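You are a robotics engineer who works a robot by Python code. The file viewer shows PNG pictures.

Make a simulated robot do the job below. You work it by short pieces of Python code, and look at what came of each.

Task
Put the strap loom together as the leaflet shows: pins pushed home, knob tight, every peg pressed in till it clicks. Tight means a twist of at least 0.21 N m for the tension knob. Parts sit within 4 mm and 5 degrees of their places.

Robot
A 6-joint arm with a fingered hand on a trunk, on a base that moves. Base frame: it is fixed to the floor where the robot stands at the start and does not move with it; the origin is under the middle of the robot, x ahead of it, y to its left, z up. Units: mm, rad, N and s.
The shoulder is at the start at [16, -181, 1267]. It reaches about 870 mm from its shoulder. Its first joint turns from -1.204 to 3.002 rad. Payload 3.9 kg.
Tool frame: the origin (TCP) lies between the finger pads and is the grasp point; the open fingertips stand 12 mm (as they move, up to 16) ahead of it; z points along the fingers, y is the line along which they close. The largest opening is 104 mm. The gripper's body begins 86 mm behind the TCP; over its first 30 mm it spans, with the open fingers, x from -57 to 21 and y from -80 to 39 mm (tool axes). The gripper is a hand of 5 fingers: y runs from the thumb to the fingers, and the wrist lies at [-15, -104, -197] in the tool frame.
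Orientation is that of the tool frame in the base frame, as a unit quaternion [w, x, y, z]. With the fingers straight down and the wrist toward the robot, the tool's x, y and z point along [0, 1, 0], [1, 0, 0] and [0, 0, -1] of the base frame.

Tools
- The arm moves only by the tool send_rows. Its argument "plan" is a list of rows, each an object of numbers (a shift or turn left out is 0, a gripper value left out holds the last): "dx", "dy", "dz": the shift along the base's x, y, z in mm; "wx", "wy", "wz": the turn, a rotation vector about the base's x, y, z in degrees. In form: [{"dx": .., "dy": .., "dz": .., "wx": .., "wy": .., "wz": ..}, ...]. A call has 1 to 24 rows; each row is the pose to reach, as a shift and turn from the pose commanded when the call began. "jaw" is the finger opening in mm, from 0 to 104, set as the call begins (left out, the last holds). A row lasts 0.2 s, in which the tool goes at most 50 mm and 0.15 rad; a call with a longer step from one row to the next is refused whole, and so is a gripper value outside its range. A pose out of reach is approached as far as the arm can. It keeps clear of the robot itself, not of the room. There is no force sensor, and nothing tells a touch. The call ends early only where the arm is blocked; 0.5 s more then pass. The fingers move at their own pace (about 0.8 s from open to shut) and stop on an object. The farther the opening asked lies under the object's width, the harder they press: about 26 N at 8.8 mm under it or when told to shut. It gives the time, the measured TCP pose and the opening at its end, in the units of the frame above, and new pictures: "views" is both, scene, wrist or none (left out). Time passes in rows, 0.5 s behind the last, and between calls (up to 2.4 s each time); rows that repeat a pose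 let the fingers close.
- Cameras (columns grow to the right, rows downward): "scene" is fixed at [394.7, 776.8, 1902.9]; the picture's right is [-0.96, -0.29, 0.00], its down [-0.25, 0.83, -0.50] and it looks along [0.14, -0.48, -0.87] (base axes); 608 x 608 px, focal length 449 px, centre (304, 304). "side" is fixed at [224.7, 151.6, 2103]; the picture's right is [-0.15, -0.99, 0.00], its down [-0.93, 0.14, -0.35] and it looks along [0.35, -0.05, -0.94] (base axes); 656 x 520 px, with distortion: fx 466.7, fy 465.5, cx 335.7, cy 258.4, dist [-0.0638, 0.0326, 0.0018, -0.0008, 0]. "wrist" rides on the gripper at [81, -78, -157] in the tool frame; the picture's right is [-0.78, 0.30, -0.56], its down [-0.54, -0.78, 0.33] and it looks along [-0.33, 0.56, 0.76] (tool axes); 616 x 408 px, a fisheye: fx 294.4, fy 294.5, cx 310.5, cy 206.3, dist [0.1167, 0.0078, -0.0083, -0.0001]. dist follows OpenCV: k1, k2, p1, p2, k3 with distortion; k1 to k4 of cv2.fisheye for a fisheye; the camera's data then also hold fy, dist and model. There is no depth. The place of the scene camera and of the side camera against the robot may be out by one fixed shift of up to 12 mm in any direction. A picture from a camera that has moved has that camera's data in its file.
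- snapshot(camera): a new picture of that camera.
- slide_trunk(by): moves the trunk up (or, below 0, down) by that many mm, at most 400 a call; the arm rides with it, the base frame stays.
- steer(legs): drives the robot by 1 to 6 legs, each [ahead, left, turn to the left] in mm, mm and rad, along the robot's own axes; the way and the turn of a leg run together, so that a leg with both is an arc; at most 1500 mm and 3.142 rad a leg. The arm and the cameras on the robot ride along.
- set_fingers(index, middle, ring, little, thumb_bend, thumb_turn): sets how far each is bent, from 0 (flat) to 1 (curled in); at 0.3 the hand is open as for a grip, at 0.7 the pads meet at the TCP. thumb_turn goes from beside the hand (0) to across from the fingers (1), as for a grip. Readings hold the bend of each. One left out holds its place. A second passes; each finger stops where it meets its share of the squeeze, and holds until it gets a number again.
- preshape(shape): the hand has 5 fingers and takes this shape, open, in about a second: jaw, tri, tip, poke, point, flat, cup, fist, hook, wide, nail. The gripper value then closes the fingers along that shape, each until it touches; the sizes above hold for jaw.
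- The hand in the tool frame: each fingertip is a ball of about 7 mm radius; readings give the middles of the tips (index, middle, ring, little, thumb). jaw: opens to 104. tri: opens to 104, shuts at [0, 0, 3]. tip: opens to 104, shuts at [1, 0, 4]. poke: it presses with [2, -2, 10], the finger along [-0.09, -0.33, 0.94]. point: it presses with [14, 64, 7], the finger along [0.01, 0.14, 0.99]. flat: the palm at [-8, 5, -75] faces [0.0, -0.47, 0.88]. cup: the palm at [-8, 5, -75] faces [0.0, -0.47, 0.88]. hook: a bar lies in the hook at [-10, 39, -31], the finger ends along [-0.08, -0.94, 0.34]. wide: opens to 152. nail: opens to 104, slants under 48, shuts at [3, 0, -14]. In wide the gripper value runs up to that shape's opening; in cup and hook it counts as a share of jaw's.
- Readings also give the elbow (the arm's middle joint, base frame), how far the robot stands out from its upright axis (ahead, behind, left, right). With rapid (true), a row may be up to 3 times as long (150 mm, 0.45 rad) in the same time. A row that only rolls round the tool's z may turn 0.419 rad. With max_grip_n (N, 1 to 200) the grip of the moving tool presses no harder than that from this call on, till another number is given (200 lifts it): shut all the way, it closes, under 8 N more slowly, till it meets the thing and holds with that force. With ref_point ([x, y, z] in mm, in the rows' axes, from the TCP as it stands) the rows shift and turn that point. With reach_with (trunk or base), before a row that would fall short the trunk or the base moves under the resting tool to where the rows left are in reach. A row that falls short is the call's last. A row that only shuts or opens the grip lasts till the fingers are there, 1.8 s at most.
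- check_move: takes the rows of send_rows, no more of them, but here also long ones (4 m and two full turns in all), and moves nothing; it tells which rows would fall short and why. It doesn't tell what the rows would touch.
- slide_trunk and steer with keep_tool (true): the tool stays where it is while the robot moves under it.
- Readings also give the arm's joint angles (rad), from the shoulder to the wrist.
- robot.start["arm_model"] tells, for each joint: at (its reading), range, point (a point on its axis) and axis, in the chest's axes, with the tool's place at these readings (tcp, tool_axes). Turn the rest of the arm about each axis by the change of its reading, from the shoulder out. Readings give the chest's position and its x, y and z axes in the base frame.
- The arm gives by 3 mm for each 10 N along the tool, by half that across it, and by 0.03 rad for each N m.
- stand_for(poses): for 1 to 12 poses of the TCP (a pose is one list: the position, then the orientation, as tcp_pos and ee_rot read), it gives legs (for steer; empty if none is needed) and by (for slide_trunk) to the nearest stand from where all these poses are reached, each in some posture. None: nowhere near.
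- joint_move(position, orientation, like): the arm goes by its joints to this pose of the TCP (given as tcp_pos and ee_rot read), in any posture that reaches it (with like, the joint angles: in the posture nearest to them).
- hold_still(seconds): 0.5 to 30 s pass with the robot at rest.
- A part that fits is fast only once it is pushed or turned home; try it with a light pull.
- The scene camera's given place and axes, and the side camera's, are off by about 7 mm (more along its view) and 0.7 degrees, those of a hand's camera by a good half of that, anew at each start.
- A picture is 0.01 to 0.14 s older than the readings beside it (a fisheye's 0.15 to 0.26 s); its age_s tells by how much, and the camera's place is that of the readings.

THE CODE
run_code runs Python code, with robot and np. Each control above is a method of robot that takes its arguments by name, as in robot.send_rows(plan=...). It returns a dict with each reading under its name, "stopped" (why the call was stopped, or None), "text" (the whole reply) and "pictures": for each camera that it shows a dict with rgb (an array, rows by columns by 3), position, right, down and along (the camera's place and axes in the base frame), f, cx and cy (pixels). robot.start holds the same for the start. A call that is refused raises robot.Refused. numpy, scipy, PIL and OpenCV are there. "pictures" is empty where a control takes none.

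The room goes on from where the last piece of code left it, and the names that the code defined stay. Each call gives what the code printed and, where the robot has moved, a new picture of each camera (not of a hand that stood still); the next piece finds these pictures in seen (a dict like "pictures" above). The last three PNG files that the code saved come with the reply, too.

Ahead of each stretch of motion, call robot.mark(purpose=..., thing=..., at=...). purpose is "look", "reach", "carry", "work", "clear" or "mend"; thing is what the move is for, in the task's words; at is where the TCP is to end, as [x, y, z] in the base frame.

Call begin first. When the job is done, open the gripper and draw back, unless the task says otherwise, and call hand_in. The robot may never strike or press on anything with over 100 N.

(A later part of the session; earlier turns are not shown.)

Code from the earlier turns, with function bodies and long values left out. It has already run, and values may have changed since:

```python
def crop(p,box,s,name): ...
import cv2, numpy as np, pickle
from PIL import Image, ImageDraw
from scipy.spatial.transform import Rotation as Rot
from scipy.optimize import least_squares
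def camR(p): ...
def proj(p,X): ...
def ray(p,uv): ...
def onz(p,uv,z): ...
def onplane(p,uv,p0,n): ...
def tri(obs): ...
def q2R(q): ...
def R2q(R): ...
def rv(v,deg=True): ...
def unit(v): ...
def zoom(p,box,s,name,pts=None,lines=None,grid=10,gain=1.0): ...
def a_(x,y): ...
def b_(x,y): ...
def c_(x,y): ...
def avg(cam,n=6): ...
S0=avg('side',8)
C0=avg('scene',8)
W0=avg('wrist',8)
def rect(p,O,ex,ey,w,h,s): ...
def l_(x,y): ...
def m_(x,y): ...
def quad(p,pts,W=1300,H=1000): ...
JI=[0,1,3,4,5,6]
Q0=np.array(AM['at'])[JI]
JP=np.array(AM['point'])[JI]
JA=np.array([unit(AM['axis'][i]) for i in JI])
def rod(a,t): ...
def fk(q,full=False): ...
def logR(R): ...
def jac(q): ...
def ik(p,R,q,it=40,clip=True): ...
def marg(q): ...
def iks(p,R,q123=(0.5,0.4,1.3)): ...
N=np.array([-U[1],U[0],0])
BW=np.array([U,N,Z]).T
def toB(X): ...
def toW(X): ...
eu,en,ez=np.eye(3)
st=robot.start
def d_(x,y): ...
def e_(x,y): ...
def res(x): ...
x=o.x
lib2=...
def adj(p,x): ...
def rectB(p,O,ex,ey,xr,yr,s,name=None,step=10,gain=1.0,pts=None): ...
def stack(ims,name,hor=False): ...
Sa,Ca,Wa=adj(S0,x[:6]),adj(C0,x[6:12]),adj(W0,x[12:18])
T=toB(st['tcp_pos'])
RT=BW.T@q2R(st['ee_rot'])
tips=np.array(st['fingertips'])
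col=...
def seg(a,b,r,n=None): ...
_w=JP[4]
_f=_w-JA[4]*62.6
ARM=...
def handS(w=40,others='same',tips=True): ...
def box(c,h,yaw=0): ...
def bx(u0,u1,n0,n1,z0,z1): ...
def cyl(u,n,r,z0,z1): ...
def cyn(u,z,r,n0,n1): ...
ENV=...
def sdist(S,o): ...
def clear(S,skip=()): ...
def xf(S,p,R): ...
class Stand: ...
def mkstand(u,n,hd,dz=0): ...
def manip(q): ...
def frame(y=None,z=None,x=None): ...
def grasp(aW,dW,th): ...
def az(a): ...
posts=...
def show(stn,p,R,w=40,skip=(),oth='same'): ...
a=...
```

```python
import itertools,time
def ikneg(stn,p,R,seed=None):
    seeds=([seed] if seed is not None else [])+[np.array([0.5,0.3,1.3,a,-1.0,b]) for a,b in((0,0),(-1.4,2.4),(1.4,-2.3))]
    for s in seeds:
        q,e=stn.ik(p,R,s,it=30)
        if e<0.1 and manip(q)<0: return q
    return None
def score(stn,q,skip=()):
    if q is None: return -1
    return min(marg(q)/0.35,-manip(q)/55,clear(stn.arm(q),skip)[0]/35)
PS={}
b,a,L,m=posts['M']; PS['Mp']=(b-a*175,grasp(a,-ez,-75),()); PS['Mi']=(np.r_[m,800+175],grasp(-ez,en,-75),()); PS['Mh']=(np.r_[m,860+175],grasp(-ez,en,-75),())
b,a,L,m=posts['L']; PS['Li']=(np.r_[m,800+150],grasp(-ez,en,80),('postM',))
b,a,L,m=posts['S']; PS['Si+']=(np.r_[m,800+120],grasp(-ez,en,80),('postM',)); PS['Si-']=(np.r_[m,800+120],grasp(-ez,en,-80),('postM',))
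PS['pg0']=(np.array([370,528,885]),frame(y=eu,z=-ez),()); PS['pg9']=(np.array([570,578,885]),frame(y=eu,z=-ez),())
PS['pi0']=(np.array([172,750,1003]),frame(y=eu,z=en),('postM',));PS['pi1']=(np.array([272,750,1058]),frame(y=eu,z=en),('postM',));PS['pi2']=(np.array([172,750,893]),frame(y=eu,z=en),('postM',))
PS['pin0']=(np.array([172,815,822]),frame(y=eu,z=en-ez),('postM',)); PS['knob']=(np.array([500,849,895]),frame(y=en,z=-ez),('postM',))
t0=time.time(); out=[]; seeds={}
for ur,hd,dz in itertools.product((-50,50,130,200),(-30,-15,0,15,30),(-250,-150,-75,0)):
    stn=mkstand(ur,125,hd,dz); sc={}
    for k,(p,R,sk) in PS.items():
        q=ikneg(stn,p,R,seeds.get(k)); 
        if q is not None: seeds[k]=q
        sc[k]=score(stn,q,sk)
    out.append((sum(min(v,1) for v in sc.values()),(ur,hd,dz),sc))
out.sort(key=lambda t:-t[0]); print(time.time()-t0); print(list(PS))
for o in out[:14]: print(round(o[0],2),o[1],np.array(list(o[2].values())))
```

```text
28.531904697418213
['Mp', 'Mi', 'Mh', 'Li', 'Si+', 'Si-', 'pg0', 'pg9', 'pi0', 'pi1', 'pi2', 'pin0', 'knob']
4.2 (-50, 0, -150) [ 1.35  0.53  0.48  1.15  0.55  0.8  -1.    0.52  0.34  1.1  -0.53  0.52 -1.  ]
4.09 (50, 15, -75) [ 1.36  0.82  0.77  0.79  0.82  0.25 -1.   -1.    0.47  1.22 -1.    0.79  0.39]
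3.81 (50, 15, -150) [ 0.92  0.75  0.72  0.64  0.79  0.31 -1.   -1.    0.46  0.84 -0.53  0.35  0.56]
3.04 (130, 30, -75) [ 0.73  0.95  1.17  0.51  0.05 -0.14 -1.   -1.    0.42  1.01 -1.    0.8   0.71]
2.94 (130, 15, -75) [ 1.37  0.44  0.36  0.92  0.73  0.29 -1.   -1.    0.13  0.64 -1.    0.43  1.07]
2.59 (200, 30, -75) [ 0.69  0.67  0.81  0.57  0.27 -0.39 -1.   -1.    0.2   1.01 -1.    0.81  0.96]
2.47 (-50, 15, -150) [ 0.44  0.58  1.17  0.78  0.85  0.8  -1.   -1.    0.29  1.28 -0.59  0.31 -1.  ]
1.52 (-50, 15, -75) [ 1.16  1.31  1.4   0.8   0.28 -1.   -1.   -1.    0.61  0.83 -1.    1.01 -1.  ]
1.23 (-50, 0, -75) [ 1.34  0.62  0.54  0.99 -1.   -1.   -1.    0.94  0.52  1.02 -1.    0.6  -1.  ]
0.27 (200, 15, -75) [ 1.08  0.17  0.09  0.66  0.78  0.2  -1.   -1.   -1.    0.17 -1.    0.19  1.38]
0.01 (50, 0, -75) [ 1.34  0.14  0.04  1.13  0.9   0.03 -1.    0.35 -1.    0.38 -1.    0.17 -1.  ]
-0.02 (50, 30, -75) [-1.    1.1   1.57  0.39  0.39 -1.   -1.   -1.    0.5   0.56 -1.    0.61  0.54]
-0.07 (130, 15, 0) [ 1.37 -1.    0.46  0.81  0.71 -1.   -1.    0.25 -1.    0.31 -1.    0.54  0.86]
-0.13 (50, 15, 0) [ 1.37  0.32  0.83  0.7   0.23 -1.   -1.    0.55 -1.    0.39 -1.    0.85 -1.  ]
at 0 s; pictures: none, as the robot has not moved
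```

```python
def tcp_for(pt,R,off): return np.array(pt,float)-R@np.array(off,float)
b,a,L,m=posts['M']; out=[]
th=-65; off=[-1,0,8]
for g in(150,165):
    Rp=grasp(a,-ez,th); pp=tcp_for(b-a*g+[0,0,1],Rp,off)
    S=xf(handS(55,['same','same','open','open'],False),pp,Rp); print(g,pp,clear(S,('table','postM')))
g=155
Rp=grasp(a,-ez,th); pp=tcp_for(b-a*g+[0,0,1],Rp,off); Ri=grasp(-ez,en,th)
PS={'Mp':(pp,Rp),'Mup':(pp+[-30,0,150],Rp),'Mh':(tcp_for(np.r_[m,865+g],Ri,off),Ri),'Mi':(tcp_for(np.r_[m,800+g],Ri,off),Ri)}
for ur,nr,hd,dz in itertools.product((0,50,100,150),(60,120),(10,20,30),(-100,-50,0)):
    stn=mkstand(ur,nr,hd,dz); sc={}
    for k,(p,R) in PS.items():
        q=ikneg(stn,p,R,seeds.get(k))
        if q is not None: seeds[k]=q
        sc[k]=score(stn,q)
    out.append((min(sc.values()),(ur,nr,hd,dz),sc))
out.sort(key=lambda t:-t[0])
for o in out[:12]: print(round(o[0],2),o[1],np.array(list(o[2].values())))
stn=mkstand(*out[0][1])
for k,(p,R) in PS.items(): print(k,ikneg(stn,p,R,seeds.get(k)))
```

```text
150 [380.72 671.12 796.83] (13.1, 'pgh10', 3)
165 [365.73 670.93 796.83] (19.4, 'plate', 74)
1.07 (50, 60, 20, -50) [1.55 1.07 1.18 1.12]
1.06 (0, 60, 20, -50) [1.55 1.06 1.45 1.29]
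1.05 (50, 120, 20, 0) [1.55 1.08 1.05 1.06]
0.92 (0, 60, 20, -100) [1.38 0.92 1.45 1.44]
0.9 (0, 60, 10, -50) [1.54 1.37 0.9  0.95]
0.88 (0, 60, 10, -100) [1.54 1.03 0.88 0.91]
0.88 (100, 60, 20, -50) [1.55 0.97 0.94 0.88]
0.84 (50, 120, 20, -50) [1.46 0.84 1.03 1.06]
0.82 (0, 60, 20, 0) [1.55 1.26 1.36 0.82]
0.8 (0, 120, 10, 0) [1.55 1.46 0.8  0.86]
0.78 (100, 120, 20, 0) [1.55 1.07 0.78 0.84]
0.78 (150, 120, 30, 0) [1.23 0.78 1.06 0.8 ]
Mp [ 0.13  0.5   1.53 -0.08 -1.19  0.25]
Mup [ 0.33  0.55  1.81 -0.   -1.63  0.14]
Mh [ 0.74  0.01  1.05 -1.06 -1.17  2.43]
Mi [ 0.69  0.02  0.92 -1.13 -1.09  2.61]
at 0 s; pictures: none, as the robot has not moved
```

```python
mot = r'''
from scipy.spatial.transform import Slerp
from scipy.ndimage import gaussian_filter1d
class G: pass
g_=G(); g_.cmd=None
def upd(r,reset=False):
    g_.r=r; g_.p=toB(r['tcp_pos']); g_.R=BW.T@q2R(r['ee_rot']); g_.q=np.array(r['joint angles'])[JI]
    u,s,vt=np.linalg.svd(np.array(r['chest axes']).T); g_.stn=Stand(toB(r['chest position']),BW.T@(u@vt))
    if reset or g_.cmd is None: g_.cmd=(g_.p.copy(),g_.R.copy())
    return r
def rep():
    r=g_.r; e=g_.p-g_.cmd[0]; w=np.degrees(logR(g_.R@g_.cmd[1].T))
    print('t=%.1f tcp=%s err=%s %sdeg open=%s q=%s stop=%s'%(r['time'],g_.p.round(1),e.round(1),w.round(2),r['opening'],g_.q.round(2),r['stopped']))
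def mark(purpose,thing,p=None):
    robot.mark(purpose=purpose,thing=thing,at=[round(float(v),1) for v in toW(g_.p if p is None else p)])
def dense(wps,smooth=0.0):
    P=[];Q=[]
    for (p0,R0),(p1,R1) in zip(wps[:-1],wps[1:]):
        w=logR(R1@R0.T); n=max(1,int(np.ceil(max(np.linalg.norm(np.array(p1)-p0)/2,np.linalg.norm(w)/0.006))))
        for t in np.arange(n)/n: P.append(np.array(p0)+(np.array(p1)-p0)*t); Q.append(Rot.from_matrix(rv(w*t,False)@R0).as_quat())
    P.append(np.array(wps[-1][0],float)); Q.append(Rot.from_matrix(wps[-1][1]).as_quat()); P=np.array(P);Q=np.array(Q)
    for i in range(1,len(Q)):
        if Q[i]@Q[i-1]<0: Q[i]*=-1
    if smooth and len(P)>4:
        k=min(len(P)-1,int(smooth*2)+2); A=np.c_[P,Q]; A=np.vstack([2*A[0]-A[k:0:-1],A,2*A[-1]-A[-2:-k-2:-1]])
        A=gaussian_filter1d(A,smooth/2,axis=0,mode='nearest')[k:-k]; A[0]=np.r_[P[0],Q[0]]; A[-1]=np.r_[P[-1],Q[-1]]; P,Q=A[:,:3],A[:,3:]
    return P,Rot.from_quat(Q)
def sample(P,Rs,v=42,w=0.135,ease=True):
    dp=np.linalg.norm(np.diff(P,axis=0),axis=1); dw=(Rs[1:]*Rs[:-1].inv()).magnitude()
    s=np.r_[0,np.cumsum(np.maximum(np.maximum(dp/v,dw/w),1e-9))]; T=s[-1]
    if ease and T>1.6:
        n=int(np.ceil(T+0.9)); st=np.ones(n); st[0]=0.6; st[-1]=0.5
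    else: n=max(1,int(np.ceil(T-1e-6))); st=np.ones(n)
    ts=np.minimum(np.cumsum(st)/st.sum()*T,T); sl=Slerp(s,Rs)
    return [(np.array([np.interp(t,s,P[:,i]) for i in range(3)]),sl(t).as_matrix()) for t in ts]
def path(wps,v=42,w=0.135,smooth=20,ease=True,start=None):
    return sample(*dense([start or g_.cmd]+list(wps),smooth),v,w,ease)
def jpath(qs,stn=None,n=40):
    stn=stn or g_.stn
    return [stn.fk(a+(b-a)*t) for a,b in zip(qs[:-1],qs[1:]) for t in np.arange(1,n+1)/n]
def check(rows,hand=None,held=None,skip=(),hskip=(),stn=None,q=None,verbose=True):
    stn=stn or g_.stn; q=(g_.q if q is None else q).copy(); hand=handS(60) if hand is None else hand
    mm=9;sv=[];ca=ch=co=(1e9,);emax=0;dq=0
    for i,(p,R) in enumerate(rows):
        q1,e=stn.ik(p,R,q); dq=max(dq,np.abs(q1-q).max()); q=q1; emax=max(emax,e); mm=min(mm,marg(q)); sv.append(manip(q))
        ca=min(ca,clear(stn.arm(q),skip)[:2]+(i,)); ch=min(ch,clear(xf(hand,p,R),skip)+(i,))
        if held is not None: co=min(co,clear(xf(held,p,R),tuple(skip)+tuple(hskip))[:2]+(i,))
    if verbose: print('rows=%d ikerr=%.1f marg=%.2f sv=%.0f..%.0f dq=%.2f arm=%s hand=%s held=%s qend=%s'%(len(rows),emax,mm,min(sv),max(sv),dq,ca,ch,co,q.round(2)))
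    return dict(q=q,e=emax,marg=mm,sv=np.array(sv),arm=ca,hand=ch,held=co,dq=dq)
def torows(rows,c=None):
    p0,R0=c or g_.cmd; out=[]
    for p,R in rows:
        d=toW(p-p0); w=np.degrees(toW(Rot.from_matrix(R@R0.T).as_rotvec()))
        out.append({k:round(float(v),3) for k,v in zip(('dx','dy','dz','wx','wy','wz'),np.r_[d,w])})
    return out
def send(rows,quiet=False,**kw):
    k=int(np.ceil(len(rows)/24)); n=int(np.ceil(len(rows)/k))
    for i in range(0,len(rows),n):
        part=rows[i:i+n]; r=robot.send_rows(plan=torows(part),**kw); kw.pop('jaw',None)
        g_.cmd=(part[-1][0].copy(),part[-1][1].copy()); upd(r)
        if r['stopped'] or np.linalg.norm(g_.p-g_.cmd[0])>12: print('!!',r['text']); rep(); raise RuntimeError('stopped or short')
    if not quiet: rep()
    return r
def grip(jaw,n=1,**kw): return send([g_.cmd]*n,jaw=jaw,**kw)
def robotB():
    x,y,h=g_.r['robot x, y, heading']; p=toB([x,y,0]); return p[0],p[1],np.degrees(h-np.arctan2(N[1],N[0]))
def leg_to(u,n,hd):
    u0,n0,h0=robotB(); th=np.radians(hd-h0); d=rod(ez,-np.radians(90+h0))@np.array([u-u0,n-n0,0])
    V=np.eye(2) if abs(th)<1e-4 else np.array([[np.sin(th),-(1-np.cos(th))],[1-np.cos(th),np.sin(th)]])/th
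    a=np.linalg.solve(V,d[:2]); return [round(float(a[0]),1),round(float(a[1]),1),round(float(th),4)]
def drive(u,n,hd,**kw):
    r=robot.steer(legs=[leg_to(u,n,hd)],**kw); upd(r,True); rep(); print('robot',np.round(robotB(),1)); return r
def trunk(by,**kw):
    r=robot.slide_trunk(by=by,**kw); upd(r,True); rep(); print('chest',g_.stn.p,r['trunk travel left (down, up)']); return r
PICS={}
def snap(cam,name=None,n=4):
    ps=[robot.snapshot(camera=cam)['pictures'][cam] for i in range(n)]
    p=dict(ps[-1]); p['rgb']=np.clip(np.mean([q['rgb'].astype(np.float32) for q in ps],0)+0.5,0,255).astype(np.uint8)
    p['tcp']=(g_.p.copy(),g_.R.copy()); p['tips']=np.array(g_.r['fingertips']); p['cam']=cam
    if name: PICS[name]=p
    return p
def tcp_for(pt,R,off): return np.array(pt,float)-R@np.array(off,float)
def az(a): return np.array([np.cos(np.radians(a)),np.sin(np.radians(a)),0])
'''
open('mot.py','w').write(mot); exec(mot)
upd(robot.start,True); print(robotB())
PICS['w0']=snap('wrist',n=8); PICS['s0']=S0; PICS['c0']=C0
mark('reach','middle-length post',[134,670,1064])
r=drive(40,112,20); print(r['text'])
w1=snap('wrist','w1',6)
```

```text
(np.float64(-0.24284051136118243), np.float64(2.8550006105151433), np.float64(-24.329770938002245))
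t=2.9 tcp=[ 129.9  665.5 1066.2] err=[0. 0. 0.] [0. 0. 0.]deg open=103.8 q=[ 0.57  0.24  2.11  0.26 -2.    0.14] stop=None
robot [ 36.8 106.9  20.5]
time: 2.9
tcp_pos: [659.8, 156.5, 1066.2]
ee_rot: [-0.002, 0.384, 0.923, -0.001]
opening: 103.8
shape: jaw
bend: [0.3, 0.3, 0.3, 0.3, 0.3, 0.97]
fingertips: [[6.0, 58.4, 2.9], [-11.2, 58.9, 4.6], [-28.2, 59.4, 0.2], [-42.5, 57.4, -19.0], [-0.3, -58.6, 1.5]]
joint angles: [0.569, 0.243, 0.0, 2.112, 0.265, -2.0, 0.136]
elbow: [447.5, -31.3, 1008.6]
trunk travel left (down, up): [-370.0, 87.0]
robot x, y, heading: [112.6, 10.6, 0.783]
stands out: [566.0, 326.0, 293.0, 341.0]
chest position: [102.8, -8.9, 1267.0]
chest axes: [[0.7096, 0.7042, -0.0226], [-0.7043, 0.7099, 0.0026], [0.0179, 0.0141, 0.9997]]
at 3 s; pictures: scene, wrist, side
```

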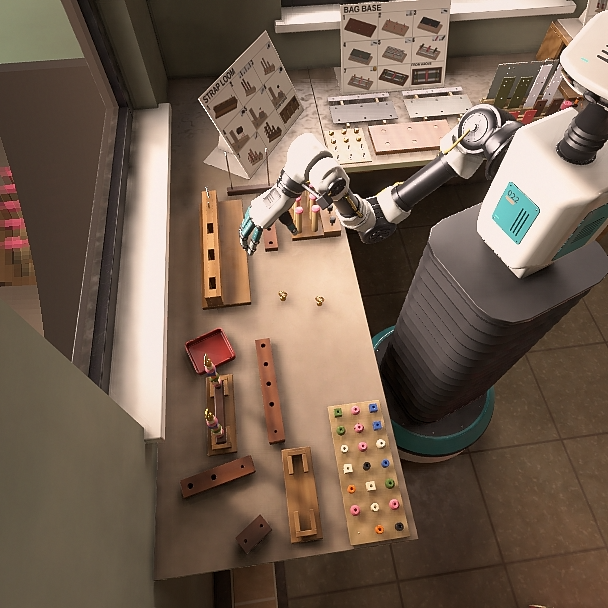

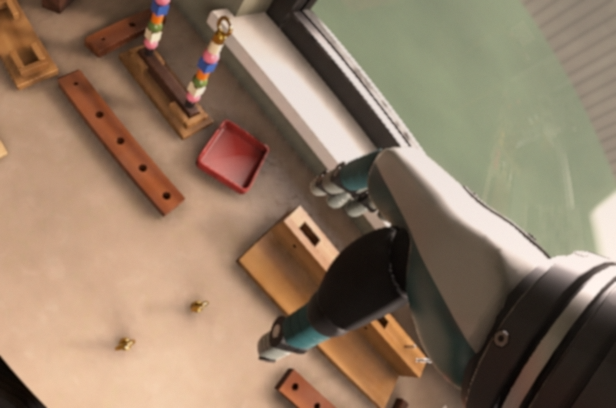

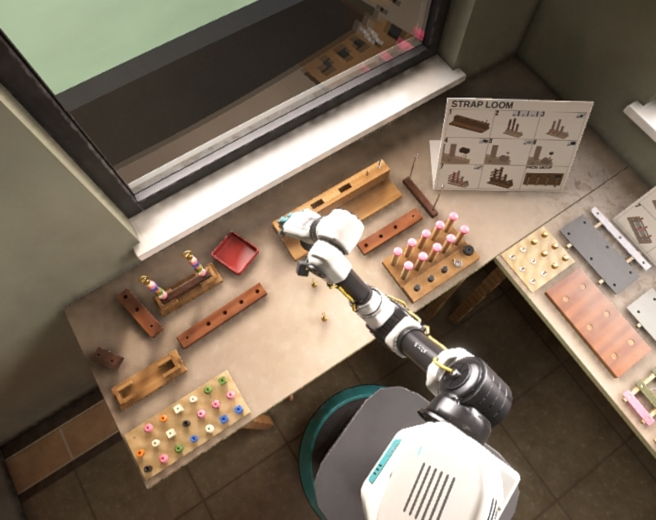

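```python
b,a,L,m=posts['M']; th=-65; g=150; off=[-1,0,8]
Rp=grasp(a,-ez,th); pp=tcp_for(b-a*g+[0,0,1],Rp,off)
pre=pp+[-8,0,55]
rows=path([(pre+[-25,0,50],Rp),(pre,Rp)])
c=check(rows,handS(104))
if c['e']<1 and c['hand'][0]>10:
    mark('reach','middle-length post',pp)
    r=upd(robot.preshape(shape='tri')); print(r['fingertips'],r['bend'])
    r=send(rows,jaw=56); print(r['fingertips'],r['bend'])
    w2=snap('wrist','w2',6); s2=snap('side','s2'); c2=snap('scene','c2')
```

```text
rows=9 ikerr=0.0 marg=0.05 sv=-79..-55 dq=0.12 arm=(88.7, 'pgh00', 8) hand=(14.0, 'pgh10', 34, 7) held=(1000000000.0,) qend=[-0.04  0.62  1.76 -0.02 -1.24  0.39]
[[9.4, 58.0, 4.0], [-9.0, 59.2, 4.0], [-24.6, -7.2, -52.5], [-36.1, -8.3, -55.0], [-0.3, -58.6, 1.5]] [0.31, 0.3, 0.93, 0.92, 0.3, 0.97]
t=6.8 tcp=[371.6 668.8 851.9] err=[-1.1 -2.3  0.1] [ 0.04 -0.18 -0.15]deg open=54.5 q=[-0.04  0.61  1.78 -0.04 -1.26  0.39] stop=None
[[8.7, 35.0, 3.7], [-7.6, 35.4, 3.5], [-24.9, -7.0, -56.2], [-36.6, -7.9, -61.9], [0.4, -35.8, 3.3]] [0.48, 0.49, 0.95, 0.96, 0.5, 1.0]
at 7 s; pictures: scene, wrist, side
```

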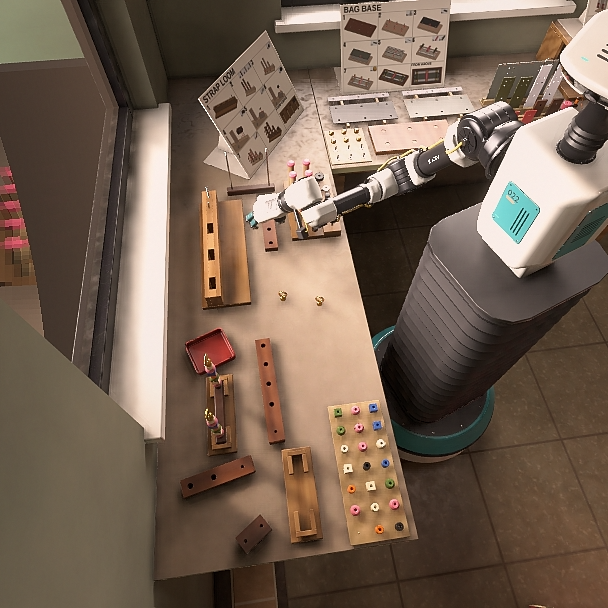

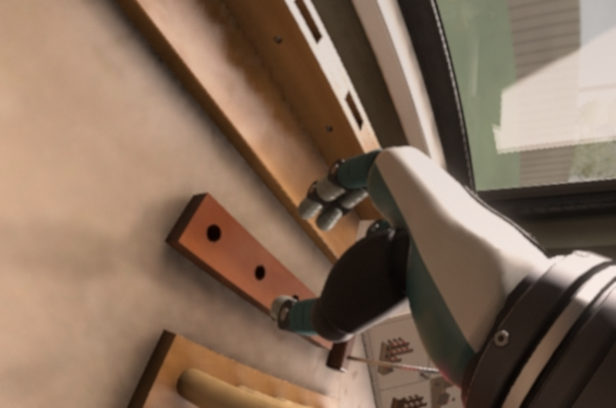

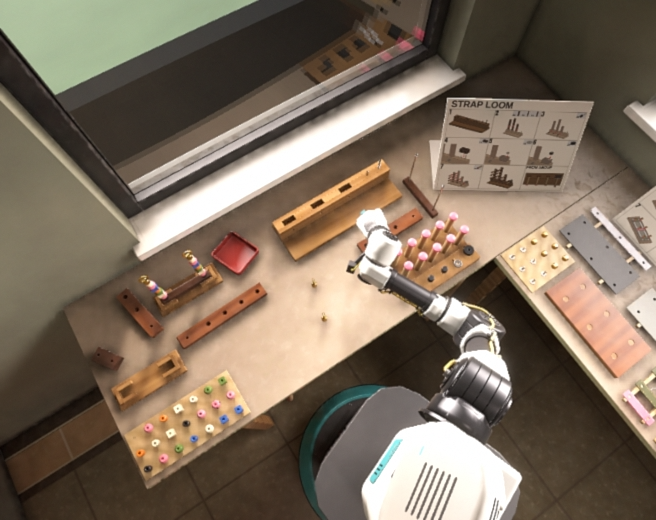

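```python
vis = r'''
from scipy.ndimage import map_coordinates, gaussian_filter
# wrist camera in the tool frame (nominal, from the first picture) and its correction
_p=PICS['w0']; WCp=_p['tcp'][1].T@(toB(_p['position'])-_p['tcp'][0]); WCR=_p['tcp'][1].T@BW.T@camR(_p).T
CAL={'W':np.zeros(6),'S':np.zeros(6),'C':np.zeros(6)}
def camB(p,dpose=None,cal=None,tcp=None):
    """camera with its pose in the bench frame, calibrated; dpose corrects the tool pose (shift, turn about the TCP)"""
    q=dict(p); cal=cal or CAL
    if p.get('model')=='fisheye':
        tp,tR=tcp or p['tcp']
        if dpose is None and tcp is None: dpose=p.get('dpose')
        if dpose is not None: tp=tp+dpose[:3]; tR=rv(dpose[3:],False)@tR
        c=cal['W']; pos=tp+tR@(WCp+c[:3]); R=(tR@rv(c[3:],False)@WCR).T; q['tcpc']=(tp,tR)
    else:
        c=cal['S' if p.get('model')=='radial' else 'C']; pos=toB(p['position'])+c[:3]; R=(rv(c[3:],False)@BW.T@camR(p).T).T
    q['position']=pos; q['right'],q['down'],q['along']=R; return q
def camT(p): return camB(p,tcp=(np.zeros(3),np.eye(3)))
def line(A,B,n=12,m=0.12):
    A,B=np.array(A,float),np.array(B,float); t=np.linspace(m,1-m,n)[:,None]; return A+(B-A)*t,np.tile(unit(B-A),(n,1))
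def circ(C,e1,e2,r,n=16,a0=0,a1=360):
    t=np.radians(a0+(a1-a0)*(np.arange(n)+0.5)/n)[:,None]; e1,e2=np.array(e1,float),np.array(e2,float)
    return np.array(C,float)+r*(np.cos(t)*e1+np.sin(t)*e2),-np.sin(t)*e1+np.cos(t)*e2
def place(E,p,R): return {k:(X@R.T+p,T@R.T) for k,(X,T) in E.items()}
def linimg(p):
    if 'lin' not in p: p['lin']=(p['rgb'].astype(np.float32)/255)**GAMMA
    return p['lin']
GAMMA=1.0
def measure(c,X,T,rng=3.0,thr=0.012,img=None):
    """sub-pixel edge near each projected point, along the normal; gives uv, normal, ok"""
    uv=proj(c,X); t=proj(c,X+T*0.3)-uv; t/=np.linalg.norm(t,axis=1)[:,None]; nr=np.c_[-t[:,1],t[:,0]]
    im=(c['rgb'].astype(np.float32)/255) if img is None else img; H,W=im.shape[:2]; s=np.arange(-rng-1.5,rng+1.51,0.25)
    pr=0
    for k in(-0.7,0,0.7):
        P=uv[:,None,:]+nr[:,None,:]*s[None,:,None]+t[:,None,:]*k
        pr=pr+cv2.remap(im,P[...,0].astype(np.float32),P[...,1].astype(np.float32),cv2.INTER_CUBIC)/3
    if pr.ndim==2: pr=pr[...,None]
    gr=np.linalg.norm(gaussian_filter1d(pr,2.0,axis=1,order=1,mode='nearest'),axis=2)*4
    gi=gr[:,6:-6]*np.exp(-0.5*(s[6:-6]/(rng*1.2))**2); i=gi.argmax(1)+6; k=np.arange(len(i))
    for _ in range(3):
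        i=np.clip(i+(gr[k,i+1]>gr[k,i]).astype(int)-(gr[k,i-1]>gr[k,i]).astype(int),2,len(s)-3)
    a,b,d=gr[k,i-1],gr[k,i],gr[k,i+1]; o=s[i]+0.25*np.clip(0.5*(a-d)/np.minimum(a-2*b+d,-1e-9),-1,1)
    ok=(b>thr)&(np.abs(o)<rng)&(b>=a)&(b>=d)&(uv[:,0]>4)&(uv[:,0]<W-5)&(uv[:,1]>4)&(uv[:,1]<H-5)&(((X-c['position'])@c['along'])>0)
    return uv+nr*o[:,None],nr,ok
def hidden(c,X,S,margin=2.0):
    """points hidden behind spheres S (bench frame)"""
    d=X-c['position']; L=np.linalg.norm(d,axis=1); d=d/L[:,None]; v=S[:,:3]-c['position']; t=d@v.T
    dist2=(v**2).sum(1)[None]-t**2
    return ((dist2<(S[:,3]+margin)[None]**2)&(t>35)&(t<L[:,None]+S[:,3][None])).any(1)
def over(c,E,box,s,name=None,extra=None,gain=1.0,grid=20):
    im=zoom(c,box,s,None,grid=grid,gain=gain); d=ImageDraw.Draw(im)
    for k,(X,T) in E.items():
        for q in proj(c,X):
            a,b=(q[0]-int(box[0]))*s,(q[1]-int(box[1]))*s; d.ellipse([a-1,b-1,a+1,b+1],fill=(0,255,0))
    if extra is not None:
        for q in extra:
            a,b=(q[0]-int(box[0]))*s,(q[1]-int(box[1]))*s; d.ellipse([a-1,b-1,a+1,b+1],fill=(0,255,255))
    if name: im.save(name)
    return im
def view(c,O,ex,ey,xr,yr,s,name=None,**k):
    q=dict(c); q['position']=toW(c['position']); q['right'],q['down'],q['along']=toW(camR(c)); return rectB(q,O,ex,ey,xr,yr,s,name,**k)
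D=dict(bu0=-146.,bu1=256.,bn=23.,mw=20.3,mt=9.2,pn=-98.,pz=-54.,tz=-67.,hz=-23.,hr=3.2,pw=20.,pt=18.,pr=6.,pr2=3.3,ptop=20.,ppin=69.,pbot=23.,s1=183.5,s2=228.)
def loomE(D):
    """loom frame: origin in the middle mortise's mouth"""
    E={}; u0,u1,bn=D['bu0'],D['bu1'],D['bn']
    E['bf']=line([u0,-bn,0],[u1,-bn,0],50,0.02); E['bb']=line([u0,bn,0],[u1,bn,0],50,0.02); E['bl']=line([u0,-bn,0],[u0,bn,0],8); E['br']=line([u1,-bn,0],[u1,bn,0],8)
    for i in range(3):
        c=(i-1)*100; w,t=D['mw'],D['mt']
        E['m%df'%i]=line([c-w,-t,0],[c+w,-t,0],8); E['m%db'%i]=line([c-w,t,0],[c+w,t,0],8); E['m%dl'%i]=line([c-w,-t,0],[c-w,t,0],4,0.25); E['m%dr'%i]=line([c+w,-t,0],[c+w,t,0],4,0.25)
        E['h%d'%i]=circ([c,-bn,D['hz']],eu,ez,D['hr'],10)
    E['pf']=line([u0,D['pn'],D['pz']],[u1,D['pn'],D['pz']],50,0.02); E['pl']=line([u0,D['pn'],D['pz']],[u0,-bn,D['pz']],10); E['pr']=line([u1,D['pn'],D['pz']],[u1,-bn,D['pz']],10)
    E['pfb']=line([u0,D['pn'],D['tz']],[u1,D['pn'],D['tz']],50,0.02)
    return E
def postE(D,nh):
    """post frame as it stands in the loom: origin at the middle of its foot, x right, y back, z up; the face with y<0 lay on top"""
    w,t=D['pw'],D['pt']/2; L=D['pbot']+D['ppin']+55*(nh-1)+D['ptop']; E={}; n=int(L/8)
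    for nm,y in(('f',-t),('b',t)):
        E[nm+'l']=line([-w,y,0],[-w,y,L],n,0.04); E[nm+'r']=line([w,y,0],[w,y,L],n,0.04); E[nm+'t']=line([-w,y,L],[w,y,L],8); E[nm+'b']=line([-w,y,0],[w,y,0],8)
    for nm,x in(('l',-w),('r',w)): E['e'+nm+'t']=line([x,-t,L],[x,t,L],4,0.25); E['e'+nm+'b']=line([x,-t,0],[x,t,0],4,0.25)
    E['pin']=circ([0,-t,D['pbot']],eu,ez,D['pr2'],10)
    for i in range(nh): E['h%d'%i]=circ([0,-t,D['pbot']+D['ppin']+55*i],eu,ez,D['pr'],16)
    return E
def lying(u,n,z,yaw):
    """pose of a post whose foot points along yaw"""
    zz=-az(yaw); return np.array([u,n,z]),np.array([np.cross(-ez,zz),-ez,zz]).T
'''
open('vis.py','w').write(vis); exec(vis)
print(WCp)
# carry the first adjustment of the standing cameras over
for k,p,pa in(('S',S0,Sa),('C',C0,Ca)):
    CAL[k]=np.r_[toB(pa['position']-p['position']),logR(BW.T@camR(pa).T@camR(p)@BW)]
LOOM=[271.8,847.2,846.2,0.5]
def scene_E(D,LOOM,PM,PL,PSh):
    E={'L'+k:v for k,v in place(loomE(D),np.array(LOOM[:3]),rod(ez,np.radians(LOOM[3]))).items()}
    for nm,P_,nh in(('M',PM,3),('G',PL,4),('S',PSh,2)):
        E.update({nm+k:v for k,v in place(postE(D,nh),*lying(P_[0],P_[1],LOOM[2]+D['tz']+D['pt']/2,P_[2])).items()})
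    return E
PM,PL,PSh=[534.5,673,0.7],[-273.4,710.5,182.8],[-318.2,774.7,282.7]
E=scene_E(D,LOOM,PM,PL,PSh)
over(camB(PICS['w2']),E,(100,0,420,390),3,'a.png',extra=proj(camT(w2),w2['tips'])); over(camB(PICS['w1']),E,(40,0,450,408),2.8,'b.png'); over(camB(PICS['w0']),E,(30,0,330,160),4,'c.png');
```

```text
[  82.12  -79.22 -158.37]
at 7 s; pictures: a.png, b.png, c.png
```

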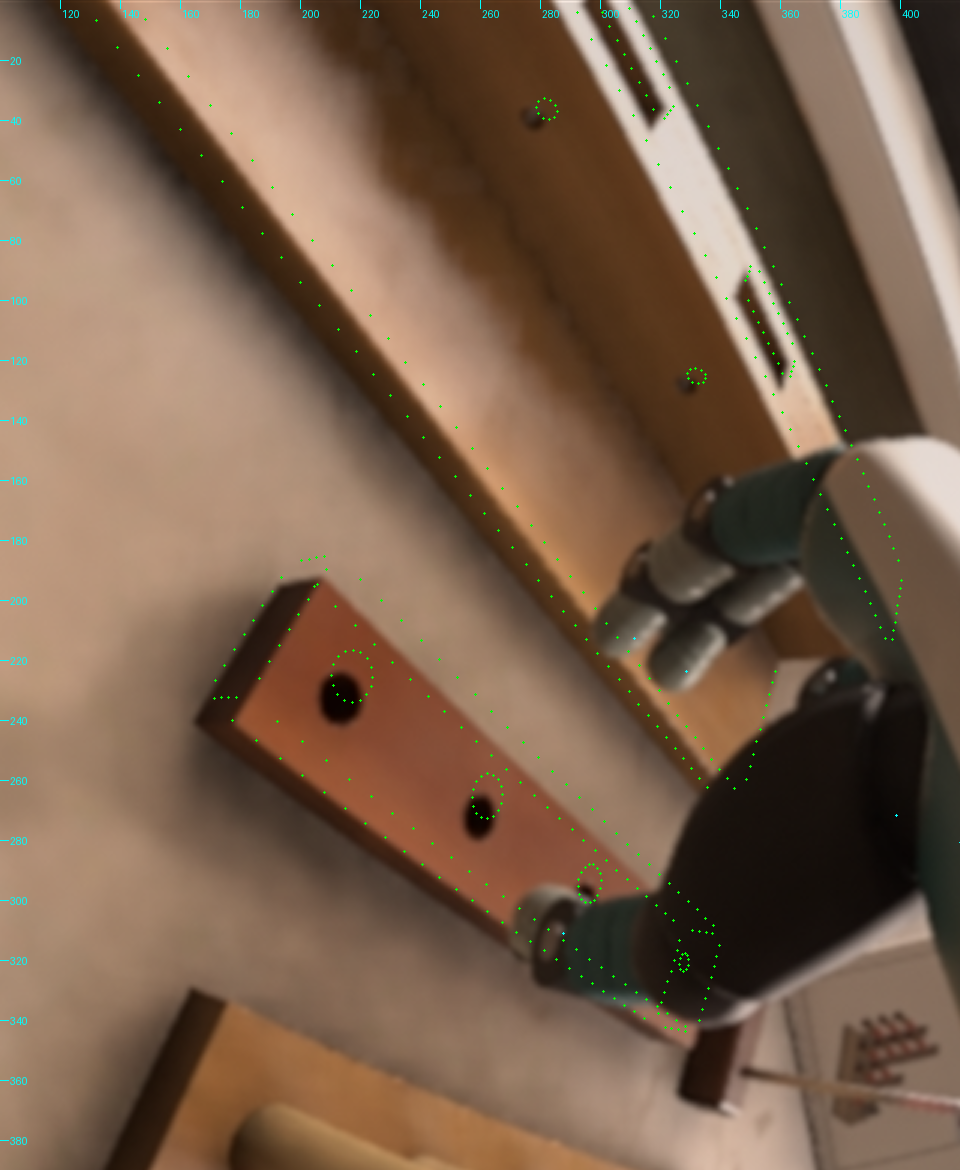

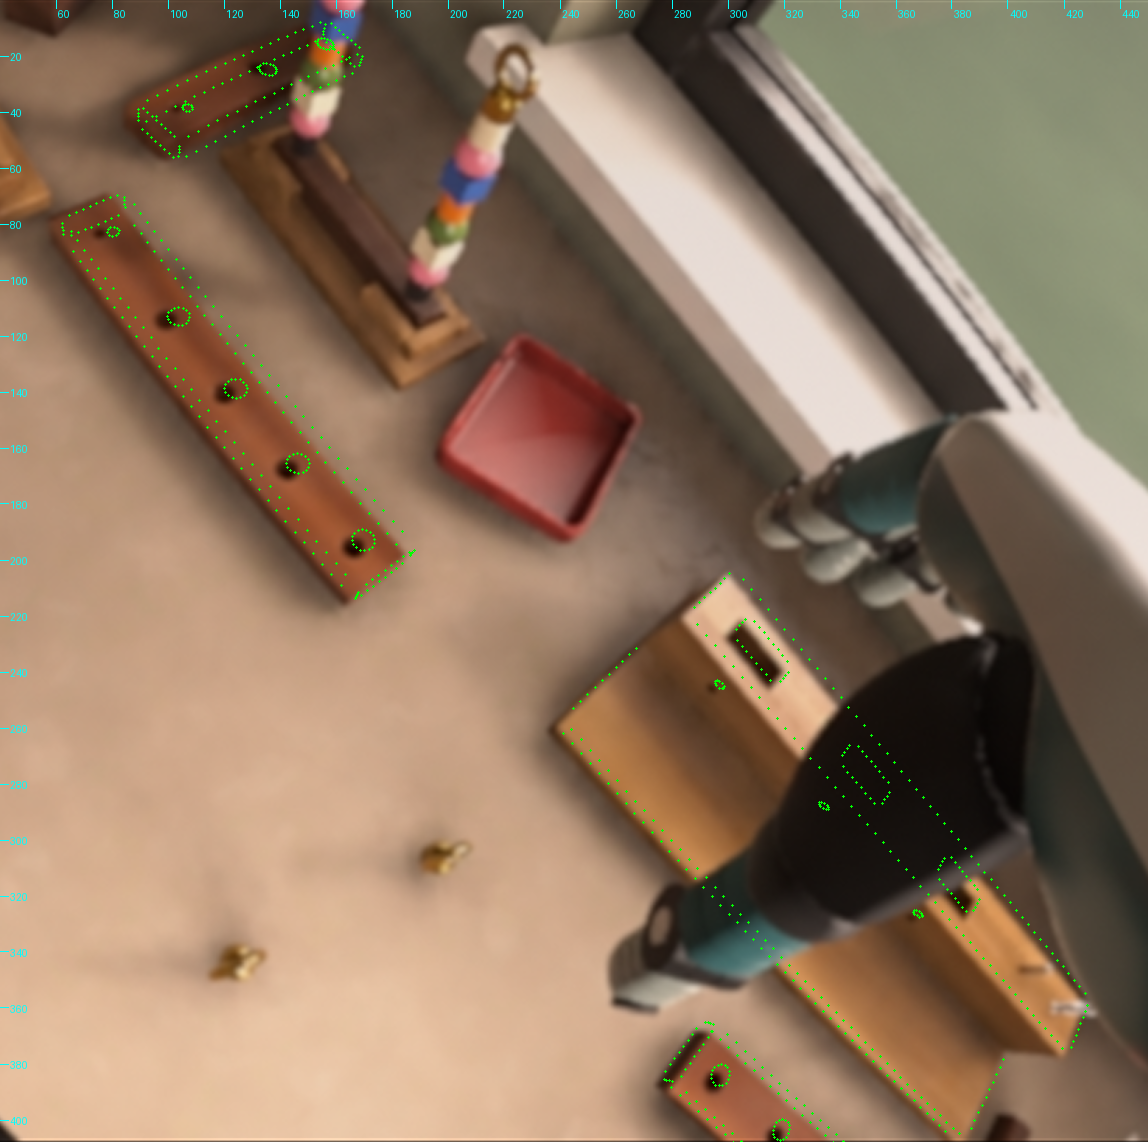

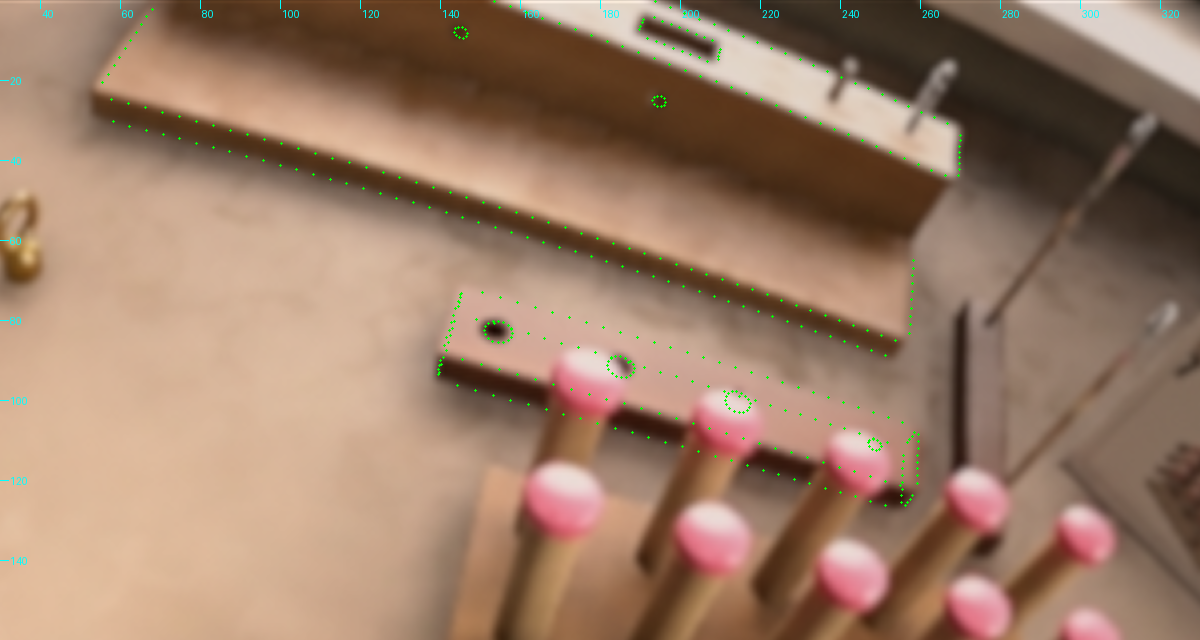

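```python
for k in('w1','w2'):
    p=PICS[k]; print(p['tcp'][1].T@(toB(p['position'])-p['tcp'][0]), np.degrees(logR(p['tcp'][1].T@BW.T@camR(p).T@WCR.T)))
def hs(p,w):
    tp,tR=camB(p)['tcpc']; return xf(handS(w),tp,tR)
def selE(E,pre): return [k for k in E if any(k==q or (q.endswith('*') and k.startswith(q[:-1])) for q in pre)]
top=lambda n:[n+'fl',n+'fr',n+'ft',n+'fb',n+'h*']
USE={'w0':['Lbf','Lbb','Lbr','Lm2*','Lpf','Lpfb','Lpl','Mh0x','Mh2','Mft'],
'w1':['Lbf','Lbb','Lbl','Lm0*','Lpf','Lpl','Lpr','Gfl','Gfr','Gft','Gh*','Gpin','Mh*','Mfl','Mft','Sfl','Sh0','Spin'],
'w2':['Lbf','Lbb','Lm1*','Lm2*','Lpf','Lpfb','Lpr','Mfl','Mfr','Mft','Mbt','Mbl','Mbr','Mh1','Mh2','Melt','Mert'],
's0':['Lbf','Lbb','Lbl','Lbr','Lm*','Lpf','Lpr','Mh*','Mpin','Gh*','Gpin','Sh*','Spin'],
'c0':['Lbf','Lbl','Lbr','Lm*','Lpf','Lpr','Lpl','Mh*','Mpin','Gh*','Gpin','Sh*','Spin']+top('M')+top('G')+top('S')}
# which side of post M faces the robot?
print(E['Mfl'][0][0],E['Mfr'][0][0])
def ctr(E,k): return E[k][0].mean(0)
PTS={'w2':[('Mh2',(213.5,232.7)),('Mh1',(259.5,272.3)),('Lh1',(278,39)),('Lh2',(329.3,128.3))],'w1':[('Gh3',(167,194.5)),('Gh0',(100,114.3)),('Gpin',(76,83)),('Mh2',(295,386.5)),('Lh0',(294.5,245.7))]}
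DK=['bu0','bu1','bn','mw','mt','pn','pz','tz','hz','pw','pt','pr','pr2','ptop','ppin','pbot']
D0=dict(D)
def unpack(x):
    cal={'W':x[0:6],'S':x[6:12],'C':x[12:18]}; dp={'w0':x[18:24],'w1':x[24:30],'w2':x[30:36]}
    Dd=dict(D0); Dd.update(zip(DK,x[49:])); return cal,dp,x[36:40],x[40:43],x[43:46],x[46:49],Dd
x0=np.r_[np.zeros(6),CAL['S'],CAL['C'],np.zeros(18),LOOM,PM,PL,PSh,[D[k] for k in DK]]
def prior(x):
    s6=np.array([1,1,1,.002,.002,.002])
    return np.r_[x[0:3]/2.5,x[3:6]/.005,x[6:9]/7,x[9:12]/.008,x[12:15]/7,x[15:18]/.008,x[18:24]/(s6*[2,2,1,1,1,1.5]),x[24:30]/(s6*[2,2,1,1,1,1.5]),(x[30:36]-x[24:30])/(s6*[.6,.6,.6,1,1,1]),(x[49:]-x0[49:])/3]
def res(x,OBS):
    cal,dp,Lo,a,b,c_,Dd=unpack(x); E=scene_E(Dd,Lo,a,b,c_); r=[prior(x)]
    for k in USE:
        c=camB(PICS[k],dp.get(k),cal)
        if OBS is None:
            if k in PTS: r.append((proj(c,np.array([ctr(E,n) for n,_ in PTS[k]]))-np.array([u for _,u in PTS[k]])).ravel()/0.5)
            else:
                X=np.vstack([E[n][0][::4] for n in selE(E,USE[k])]); r.append((proj(c,X)-INIT[k]).ravel()/3)
        else:
            names,uv,nr,ok=OBS[k]; X=np.vstack([E[n][0] for n in names])[ok]; r.append(((proj(c,X)-uv[ok])*nr[ok]).sum(1)/0.8)
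    return np.concatenate(r)
def postE(D,nh,_f=postE):
    w,t=D['pw'],D['pt']/2; L=D['pbot']+D['ppin']+55*(nh-1)+D['ptop']; E={}; n=7*(nh+1)
    for nm,y in(('f',-t),('b',t)):
        E[nm+'l']=line([-w,y,0],[-w,y,L],n,0.04); E[nm+'r']=line([w,y,0],[w,y,L],n,0.04); E[nm+'t']=line([-w,y,L],[w,y,L],8); E[nm+'b']=line([-w,y,0],[w,y,0],8)
    for nm,x in(('l',-w),('r',w)): E['e'+nm+'t']=line([x,-t,L],[x,t,L],4,0.25); E['e'+nm+'b']=line([x,-t,0],[x,t,0],4,0.25)
    E['pin']=circ([0,-t,D['pbot']],eu,ez,D['pr2'],10)
    for i in range(nh): E['h%d'%i]=circ([0,-t,D['pbot']+D['ppin']+55*i],eu,ez,D['pr'],16)
    return E
s=open('vis.py').read().replace("n=int(L/8)","n=7*(nh+1)"); open('vis.py','w').write(s)
E=scene_E(D,LOOM,PM,PL,PSh)
near='l' if E['Mfl'][0][0][1]<E['Mfr'][0][0][1] else 'r'; far={'l':'r','r':'l'}[near]
USE['w2'].remove('Mb'+far); USE['w1']=[k if k!='Mfl' else 'Mf'+far for k in USE['w1']]
INIT={k:proj(camB(PICS[k]),np.vstack([E[n][0][::4] for n in selE(E,USE[k])])) for k in USE}
x=least_squares(res,x0,args=(None,),x_scale='jac').x
for it,rng in enumerate((2.5,1.8,1.5)):
    cal,dp,Lo,a,b,c_,Dd=unpack(x); E=scene_E(Dd,Lo,a,b,c_); OBS={}
    for k in USE:
        c=camB(PICS[k],dp.get(k),cal); names=selE(E,USE[k]); X=np.vstack([E[n][0] for n in names]); T=np.vstack([E[n][1] for n in names])
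        uv,nr,ok=measure(c,X,T,rng)
        if k[0]=='w': ok&=~hidden(c,X,xf(handS(55 if k=='w2' else 104),*c['tcpc']),4)
        OBS[k]=(names,uv,nr,ok)
    o=least_squares(res,x,args=(OBS,),loss='soft_l1',f_scale=0.4,x_scale='jac'); x=o.x
    print(it,{k:int(v[3].sum()) for k,v in OBS.items()},np.median(np.abs(o.fun))*0.8)
cal,dp,Lo,a,b,c_,Dd=unpack(x)
for k,v in {**cal,**dp}.items(): print(k,v*[1,1,1,57.3,57.3,57.3])
print(Lo,a,b,c_,{k:round(float(Dd[k]),1) for k in DK})
E=scene_E(Dd,Lo,a,b,c_); c=camB(PICS['w2'],dp['w2'],cal)
over(c,{k:E[k] for k in E if k[0] in 'LM'},(140,0,400,350),3.6,'a.png',extra=proj(camB(w2,cal=cal,tcp=(np.zeros(3),np.eye(3))),w2['tips']));
```

```text
[  82.02  -80.19 -155.69] [0.02 0.03 0.1 ]
[  80.82  -78.77 -158.17] [-0.14  0.04  0.13]
[525.87 652.89 797.2 ] [525.38 692.89 797.2 ]
0 {'w0': 212, 'w1': 374, 'w2': 273, 's0': 422, 'c0': 598} 0.13276797700186294
1 {'w0': 211, 'w1': 363, 'w2': 269, 's0': 422, 'c0': 598} 0.1274490543884322
2 {'w0': 211, 'w1': 360, 'w2': 267, 's0': 421, 'c0': 598} 0.1277531000055585
W [-2.11  0.67 -0.08  0.15 -0.16  0.19]
S [ 7.04 -0.59 -2.23 -0.06 -0.23 -0.07]
C [ 1.95  2.88 -3.63 -0.53 -0.48  0.39]
w0 [ 0.24 -1.66  0.32 -0.    0.06  0.09]
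w1 [-0.82  0.92 -0.18  0.09 -0.17 -0.09]
w2 [-0.79  0.95 -0.06  0.15  0.09 -0.1 ]
[273.91 842.53 846.16   0.43] [538.29 667.13   0.45] [-270.8   705.4   182.77] [-312.87  768.12  282.93] {'bu0': -144.7, 'bu1': 255.1, 'bn': 22.9, 'mw': 19.8, 'mt': 8.4, 'pn': -99.5, 'pz': -50.1, 'tz': -65.7, 'hz': -23.0, 'pw': 20.0, 'pt': 17.4, 'pr': 5.4, 'pr2': 3.1, 'ptop': 20.2, 'ppin': 69.2, 'pbot': 24.4}
at 7 s; pictures: a.png
```

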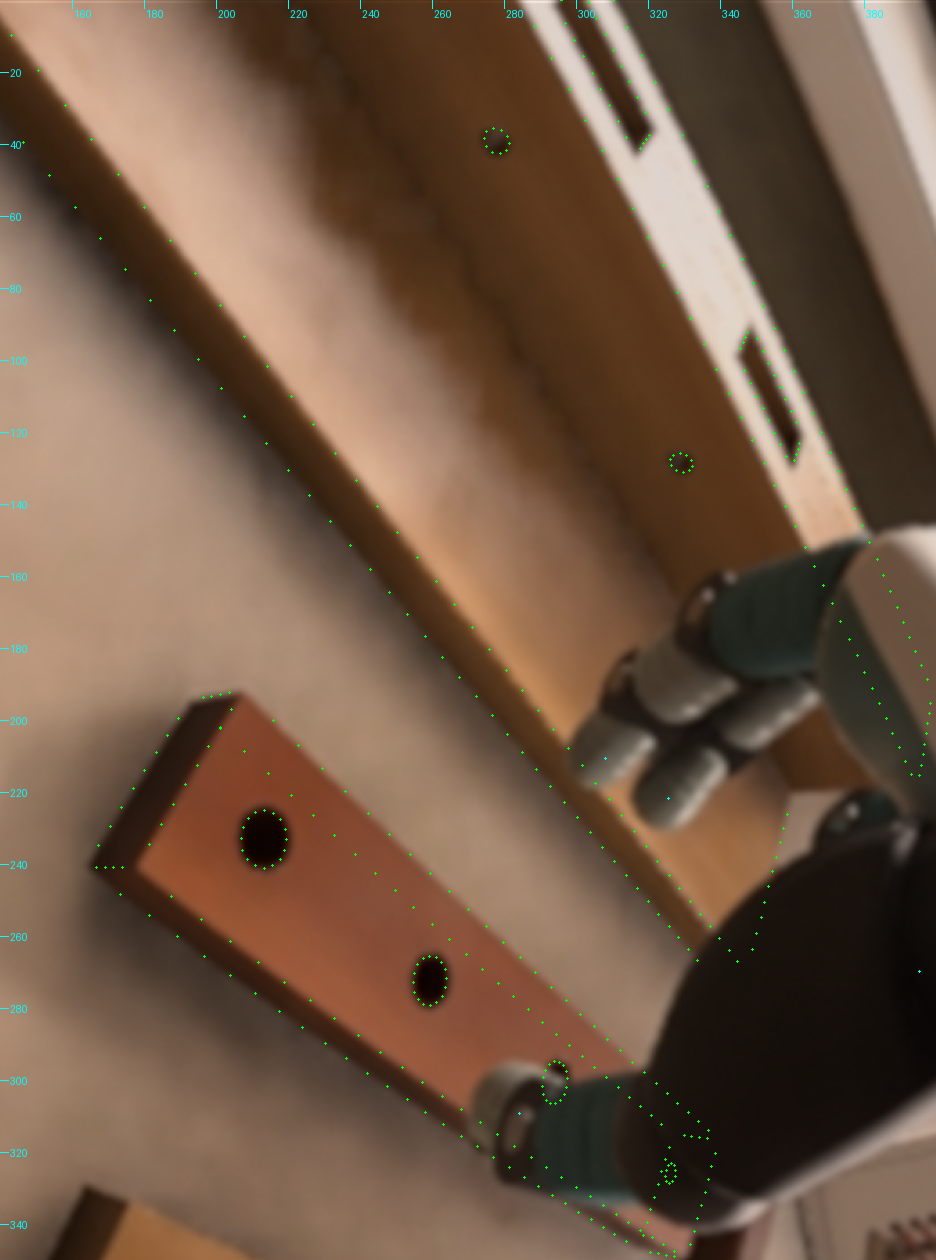

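```python
vis2=r'''
WCp=np.array([81.2,-78.4,-157.2]); WCR=rv([-0.04,0.02,0.07])@WCR
MOUNT=[]
def tcp_from(p):
    R=BW.T@camR(p).T@WCR.T; return toB(p['position'])-R@WCp,R
def snap(cam,name=None,n=4):
    ps=[robot.snapshot(camera=cam)['pictures'][cam] for i in range(n)]
    p=dict(ps[-1]); p['rgb']=np.clip(np.mean([q['rgb'].astype(np.float32) for q in ps],0)+0.5,0,255).astype(np.uint8)
    p['tcpr']=(g_.p.copy(),g_.R.copy()); p['tcp']=tcp_from(p) if cam=='wrist' else p['tcpr']; p['tips']=np.array(g_.r['fingertips']); p['cam']=cam
    if cam=='wrist': MOUNT.append(np.r_[g_.R.T@(toB(p['position'])-g_.p),np.degrees(logR(g_.R.T@p['tcp'][1]))])
    if name: PICS[name]=p
    return p
'''
open('vis2.py','w').write(vis2); exec(vis2)
for k in('w0','w1','w2'):
    PICS[k]['tcpr']=PICS[k]['tcp']; PICS[k]['tcp']=tcp_from(PICS[k]); print(k,PICS[k]['tcp'][0],PICS[k]['tcpr'][0])
def prior(x):
    s6=np.array([1,1,1,.002,.002,.002])*SC
    return np.r_[x[0:3]/3,x[3:6]/.006,x[6:9]/7,x[9:12]/.008,x[12:15]/7,x[15:18]/.008,x[18:24]/s6,x[24:30]/s6,x[30:36]/s6,(x[49:]-x0[49:])/3]
for SC in(1.5,0.1):
    o=least_squares(res,x,args=(OBS,),loss='soft_l1',f_scale=0.4,x_scale='jac'); print('SC',SC,o.cost,np.median(np.abs(o.fun))*0.8)
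    cal,dp,Lo,a,b,c_,Dd=unpack(o.x)
    for k,v in {**cal,**dp}.items(): print(k,v*[1,1,1,57.3,57.3,57.3])
    print(Lo,a,b,c_,{k:round(float(Dd[k]),1) for k in DK})
    if SC==1.5: xa=o.x
print([robot.snapshot(camera='wrist')['pictures']['wrist']['position'] for i in range(3)])
```

```text
w0 [ 454.15  330.32 1065.55] [ 455.37  330.68 1064.4 ]
w1 [ 129.83  663.4  1064.61] [ 129.89  665.55 1066.2 ]
w2 [371.54 668.64 853.05] [371.62 668.83 851.9 ]
SC 1.5 62.701509181421144 0.12552676295098958
W [-0.47  1.96 -2.92  0.05 -0.14  0.09]
S [ 4.65 -0.5  -1.79 -0.01 -0.32 -0.01]
C [ 0.84  1.28 -3.24 -0.45 -0.52  0.48]
w0 [ 0.46 -2.6   0.07 -0.14  0.06  0.06]
w1 [-0.44  1.72  1.2   0.11 -0.3  -0.02]
w2 [-0.16 -0.01 -0.66  0.04  0.08 -0.04]
[272.45 843.6  848.4    0.54] [537.01 668.9    0.56] [-271.6   705.81  182.86] [-313.61  768.45  283.02] {'bu0': -144.7, 'bu1': 255.2, 'bn': 22.9, 'mw': 19.8, 'mt': 8.4, 'pn': -99.3, 'pz': -50.3, 'tz': -65.9, 'hz': -23.0, 'pw': 20.0, 'pt': 17.3, 'pr': 5.4, 'pr2': 3.1, 'ptop': 20.2, 'ppin': 69.0, 'pbot': 24.4}
SC 0.1 70.10629836065627 0.12416608083153757
W [-1.76  6.01 -9.36  0.3  -0.3  -0.63]
S [ 7.63  0.31  1.24 -0.05 -0.38  0.69]
C [ 0.92  0.04 -0.51 -0.76 -0.56  1.2 ]
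w0 [ 0.   -0.01 -0.01 -0.    0.    0.  ]
w1 [-0.    0.02  0.03  0.   -0.    0.  ]
w2 [-0.   -0.01 -0.01  0.    0.   -0.  ]
[269.05 846.31 853.39   1.27] [535.28 674.91   1.23] [-271.97  701.77  183.57] [-314.63  763.61  283.74] {'bu0': -144.3, 'bu1': 254.8, 'bn': 22.7, 'mw': 19.7, 'mt': 8.4, 'pn': -99.3, 'pz': -49.7, 'tz': -65.4, 'hz': -23.0, 'pw': 20.0, 'pt': 17.8, 'pr': 5.4, 'pr2': 3.1, 'ptop': 20.2, 'ppin': 68.7, 'pbot': 24.2}
[array([631.9,  31.8, 960.6]), array([631.9,  31.8, 960.6]), array([631.9,  31.8, 960.6])]
at 7 s; pictures: none, as the robot has not moved
```

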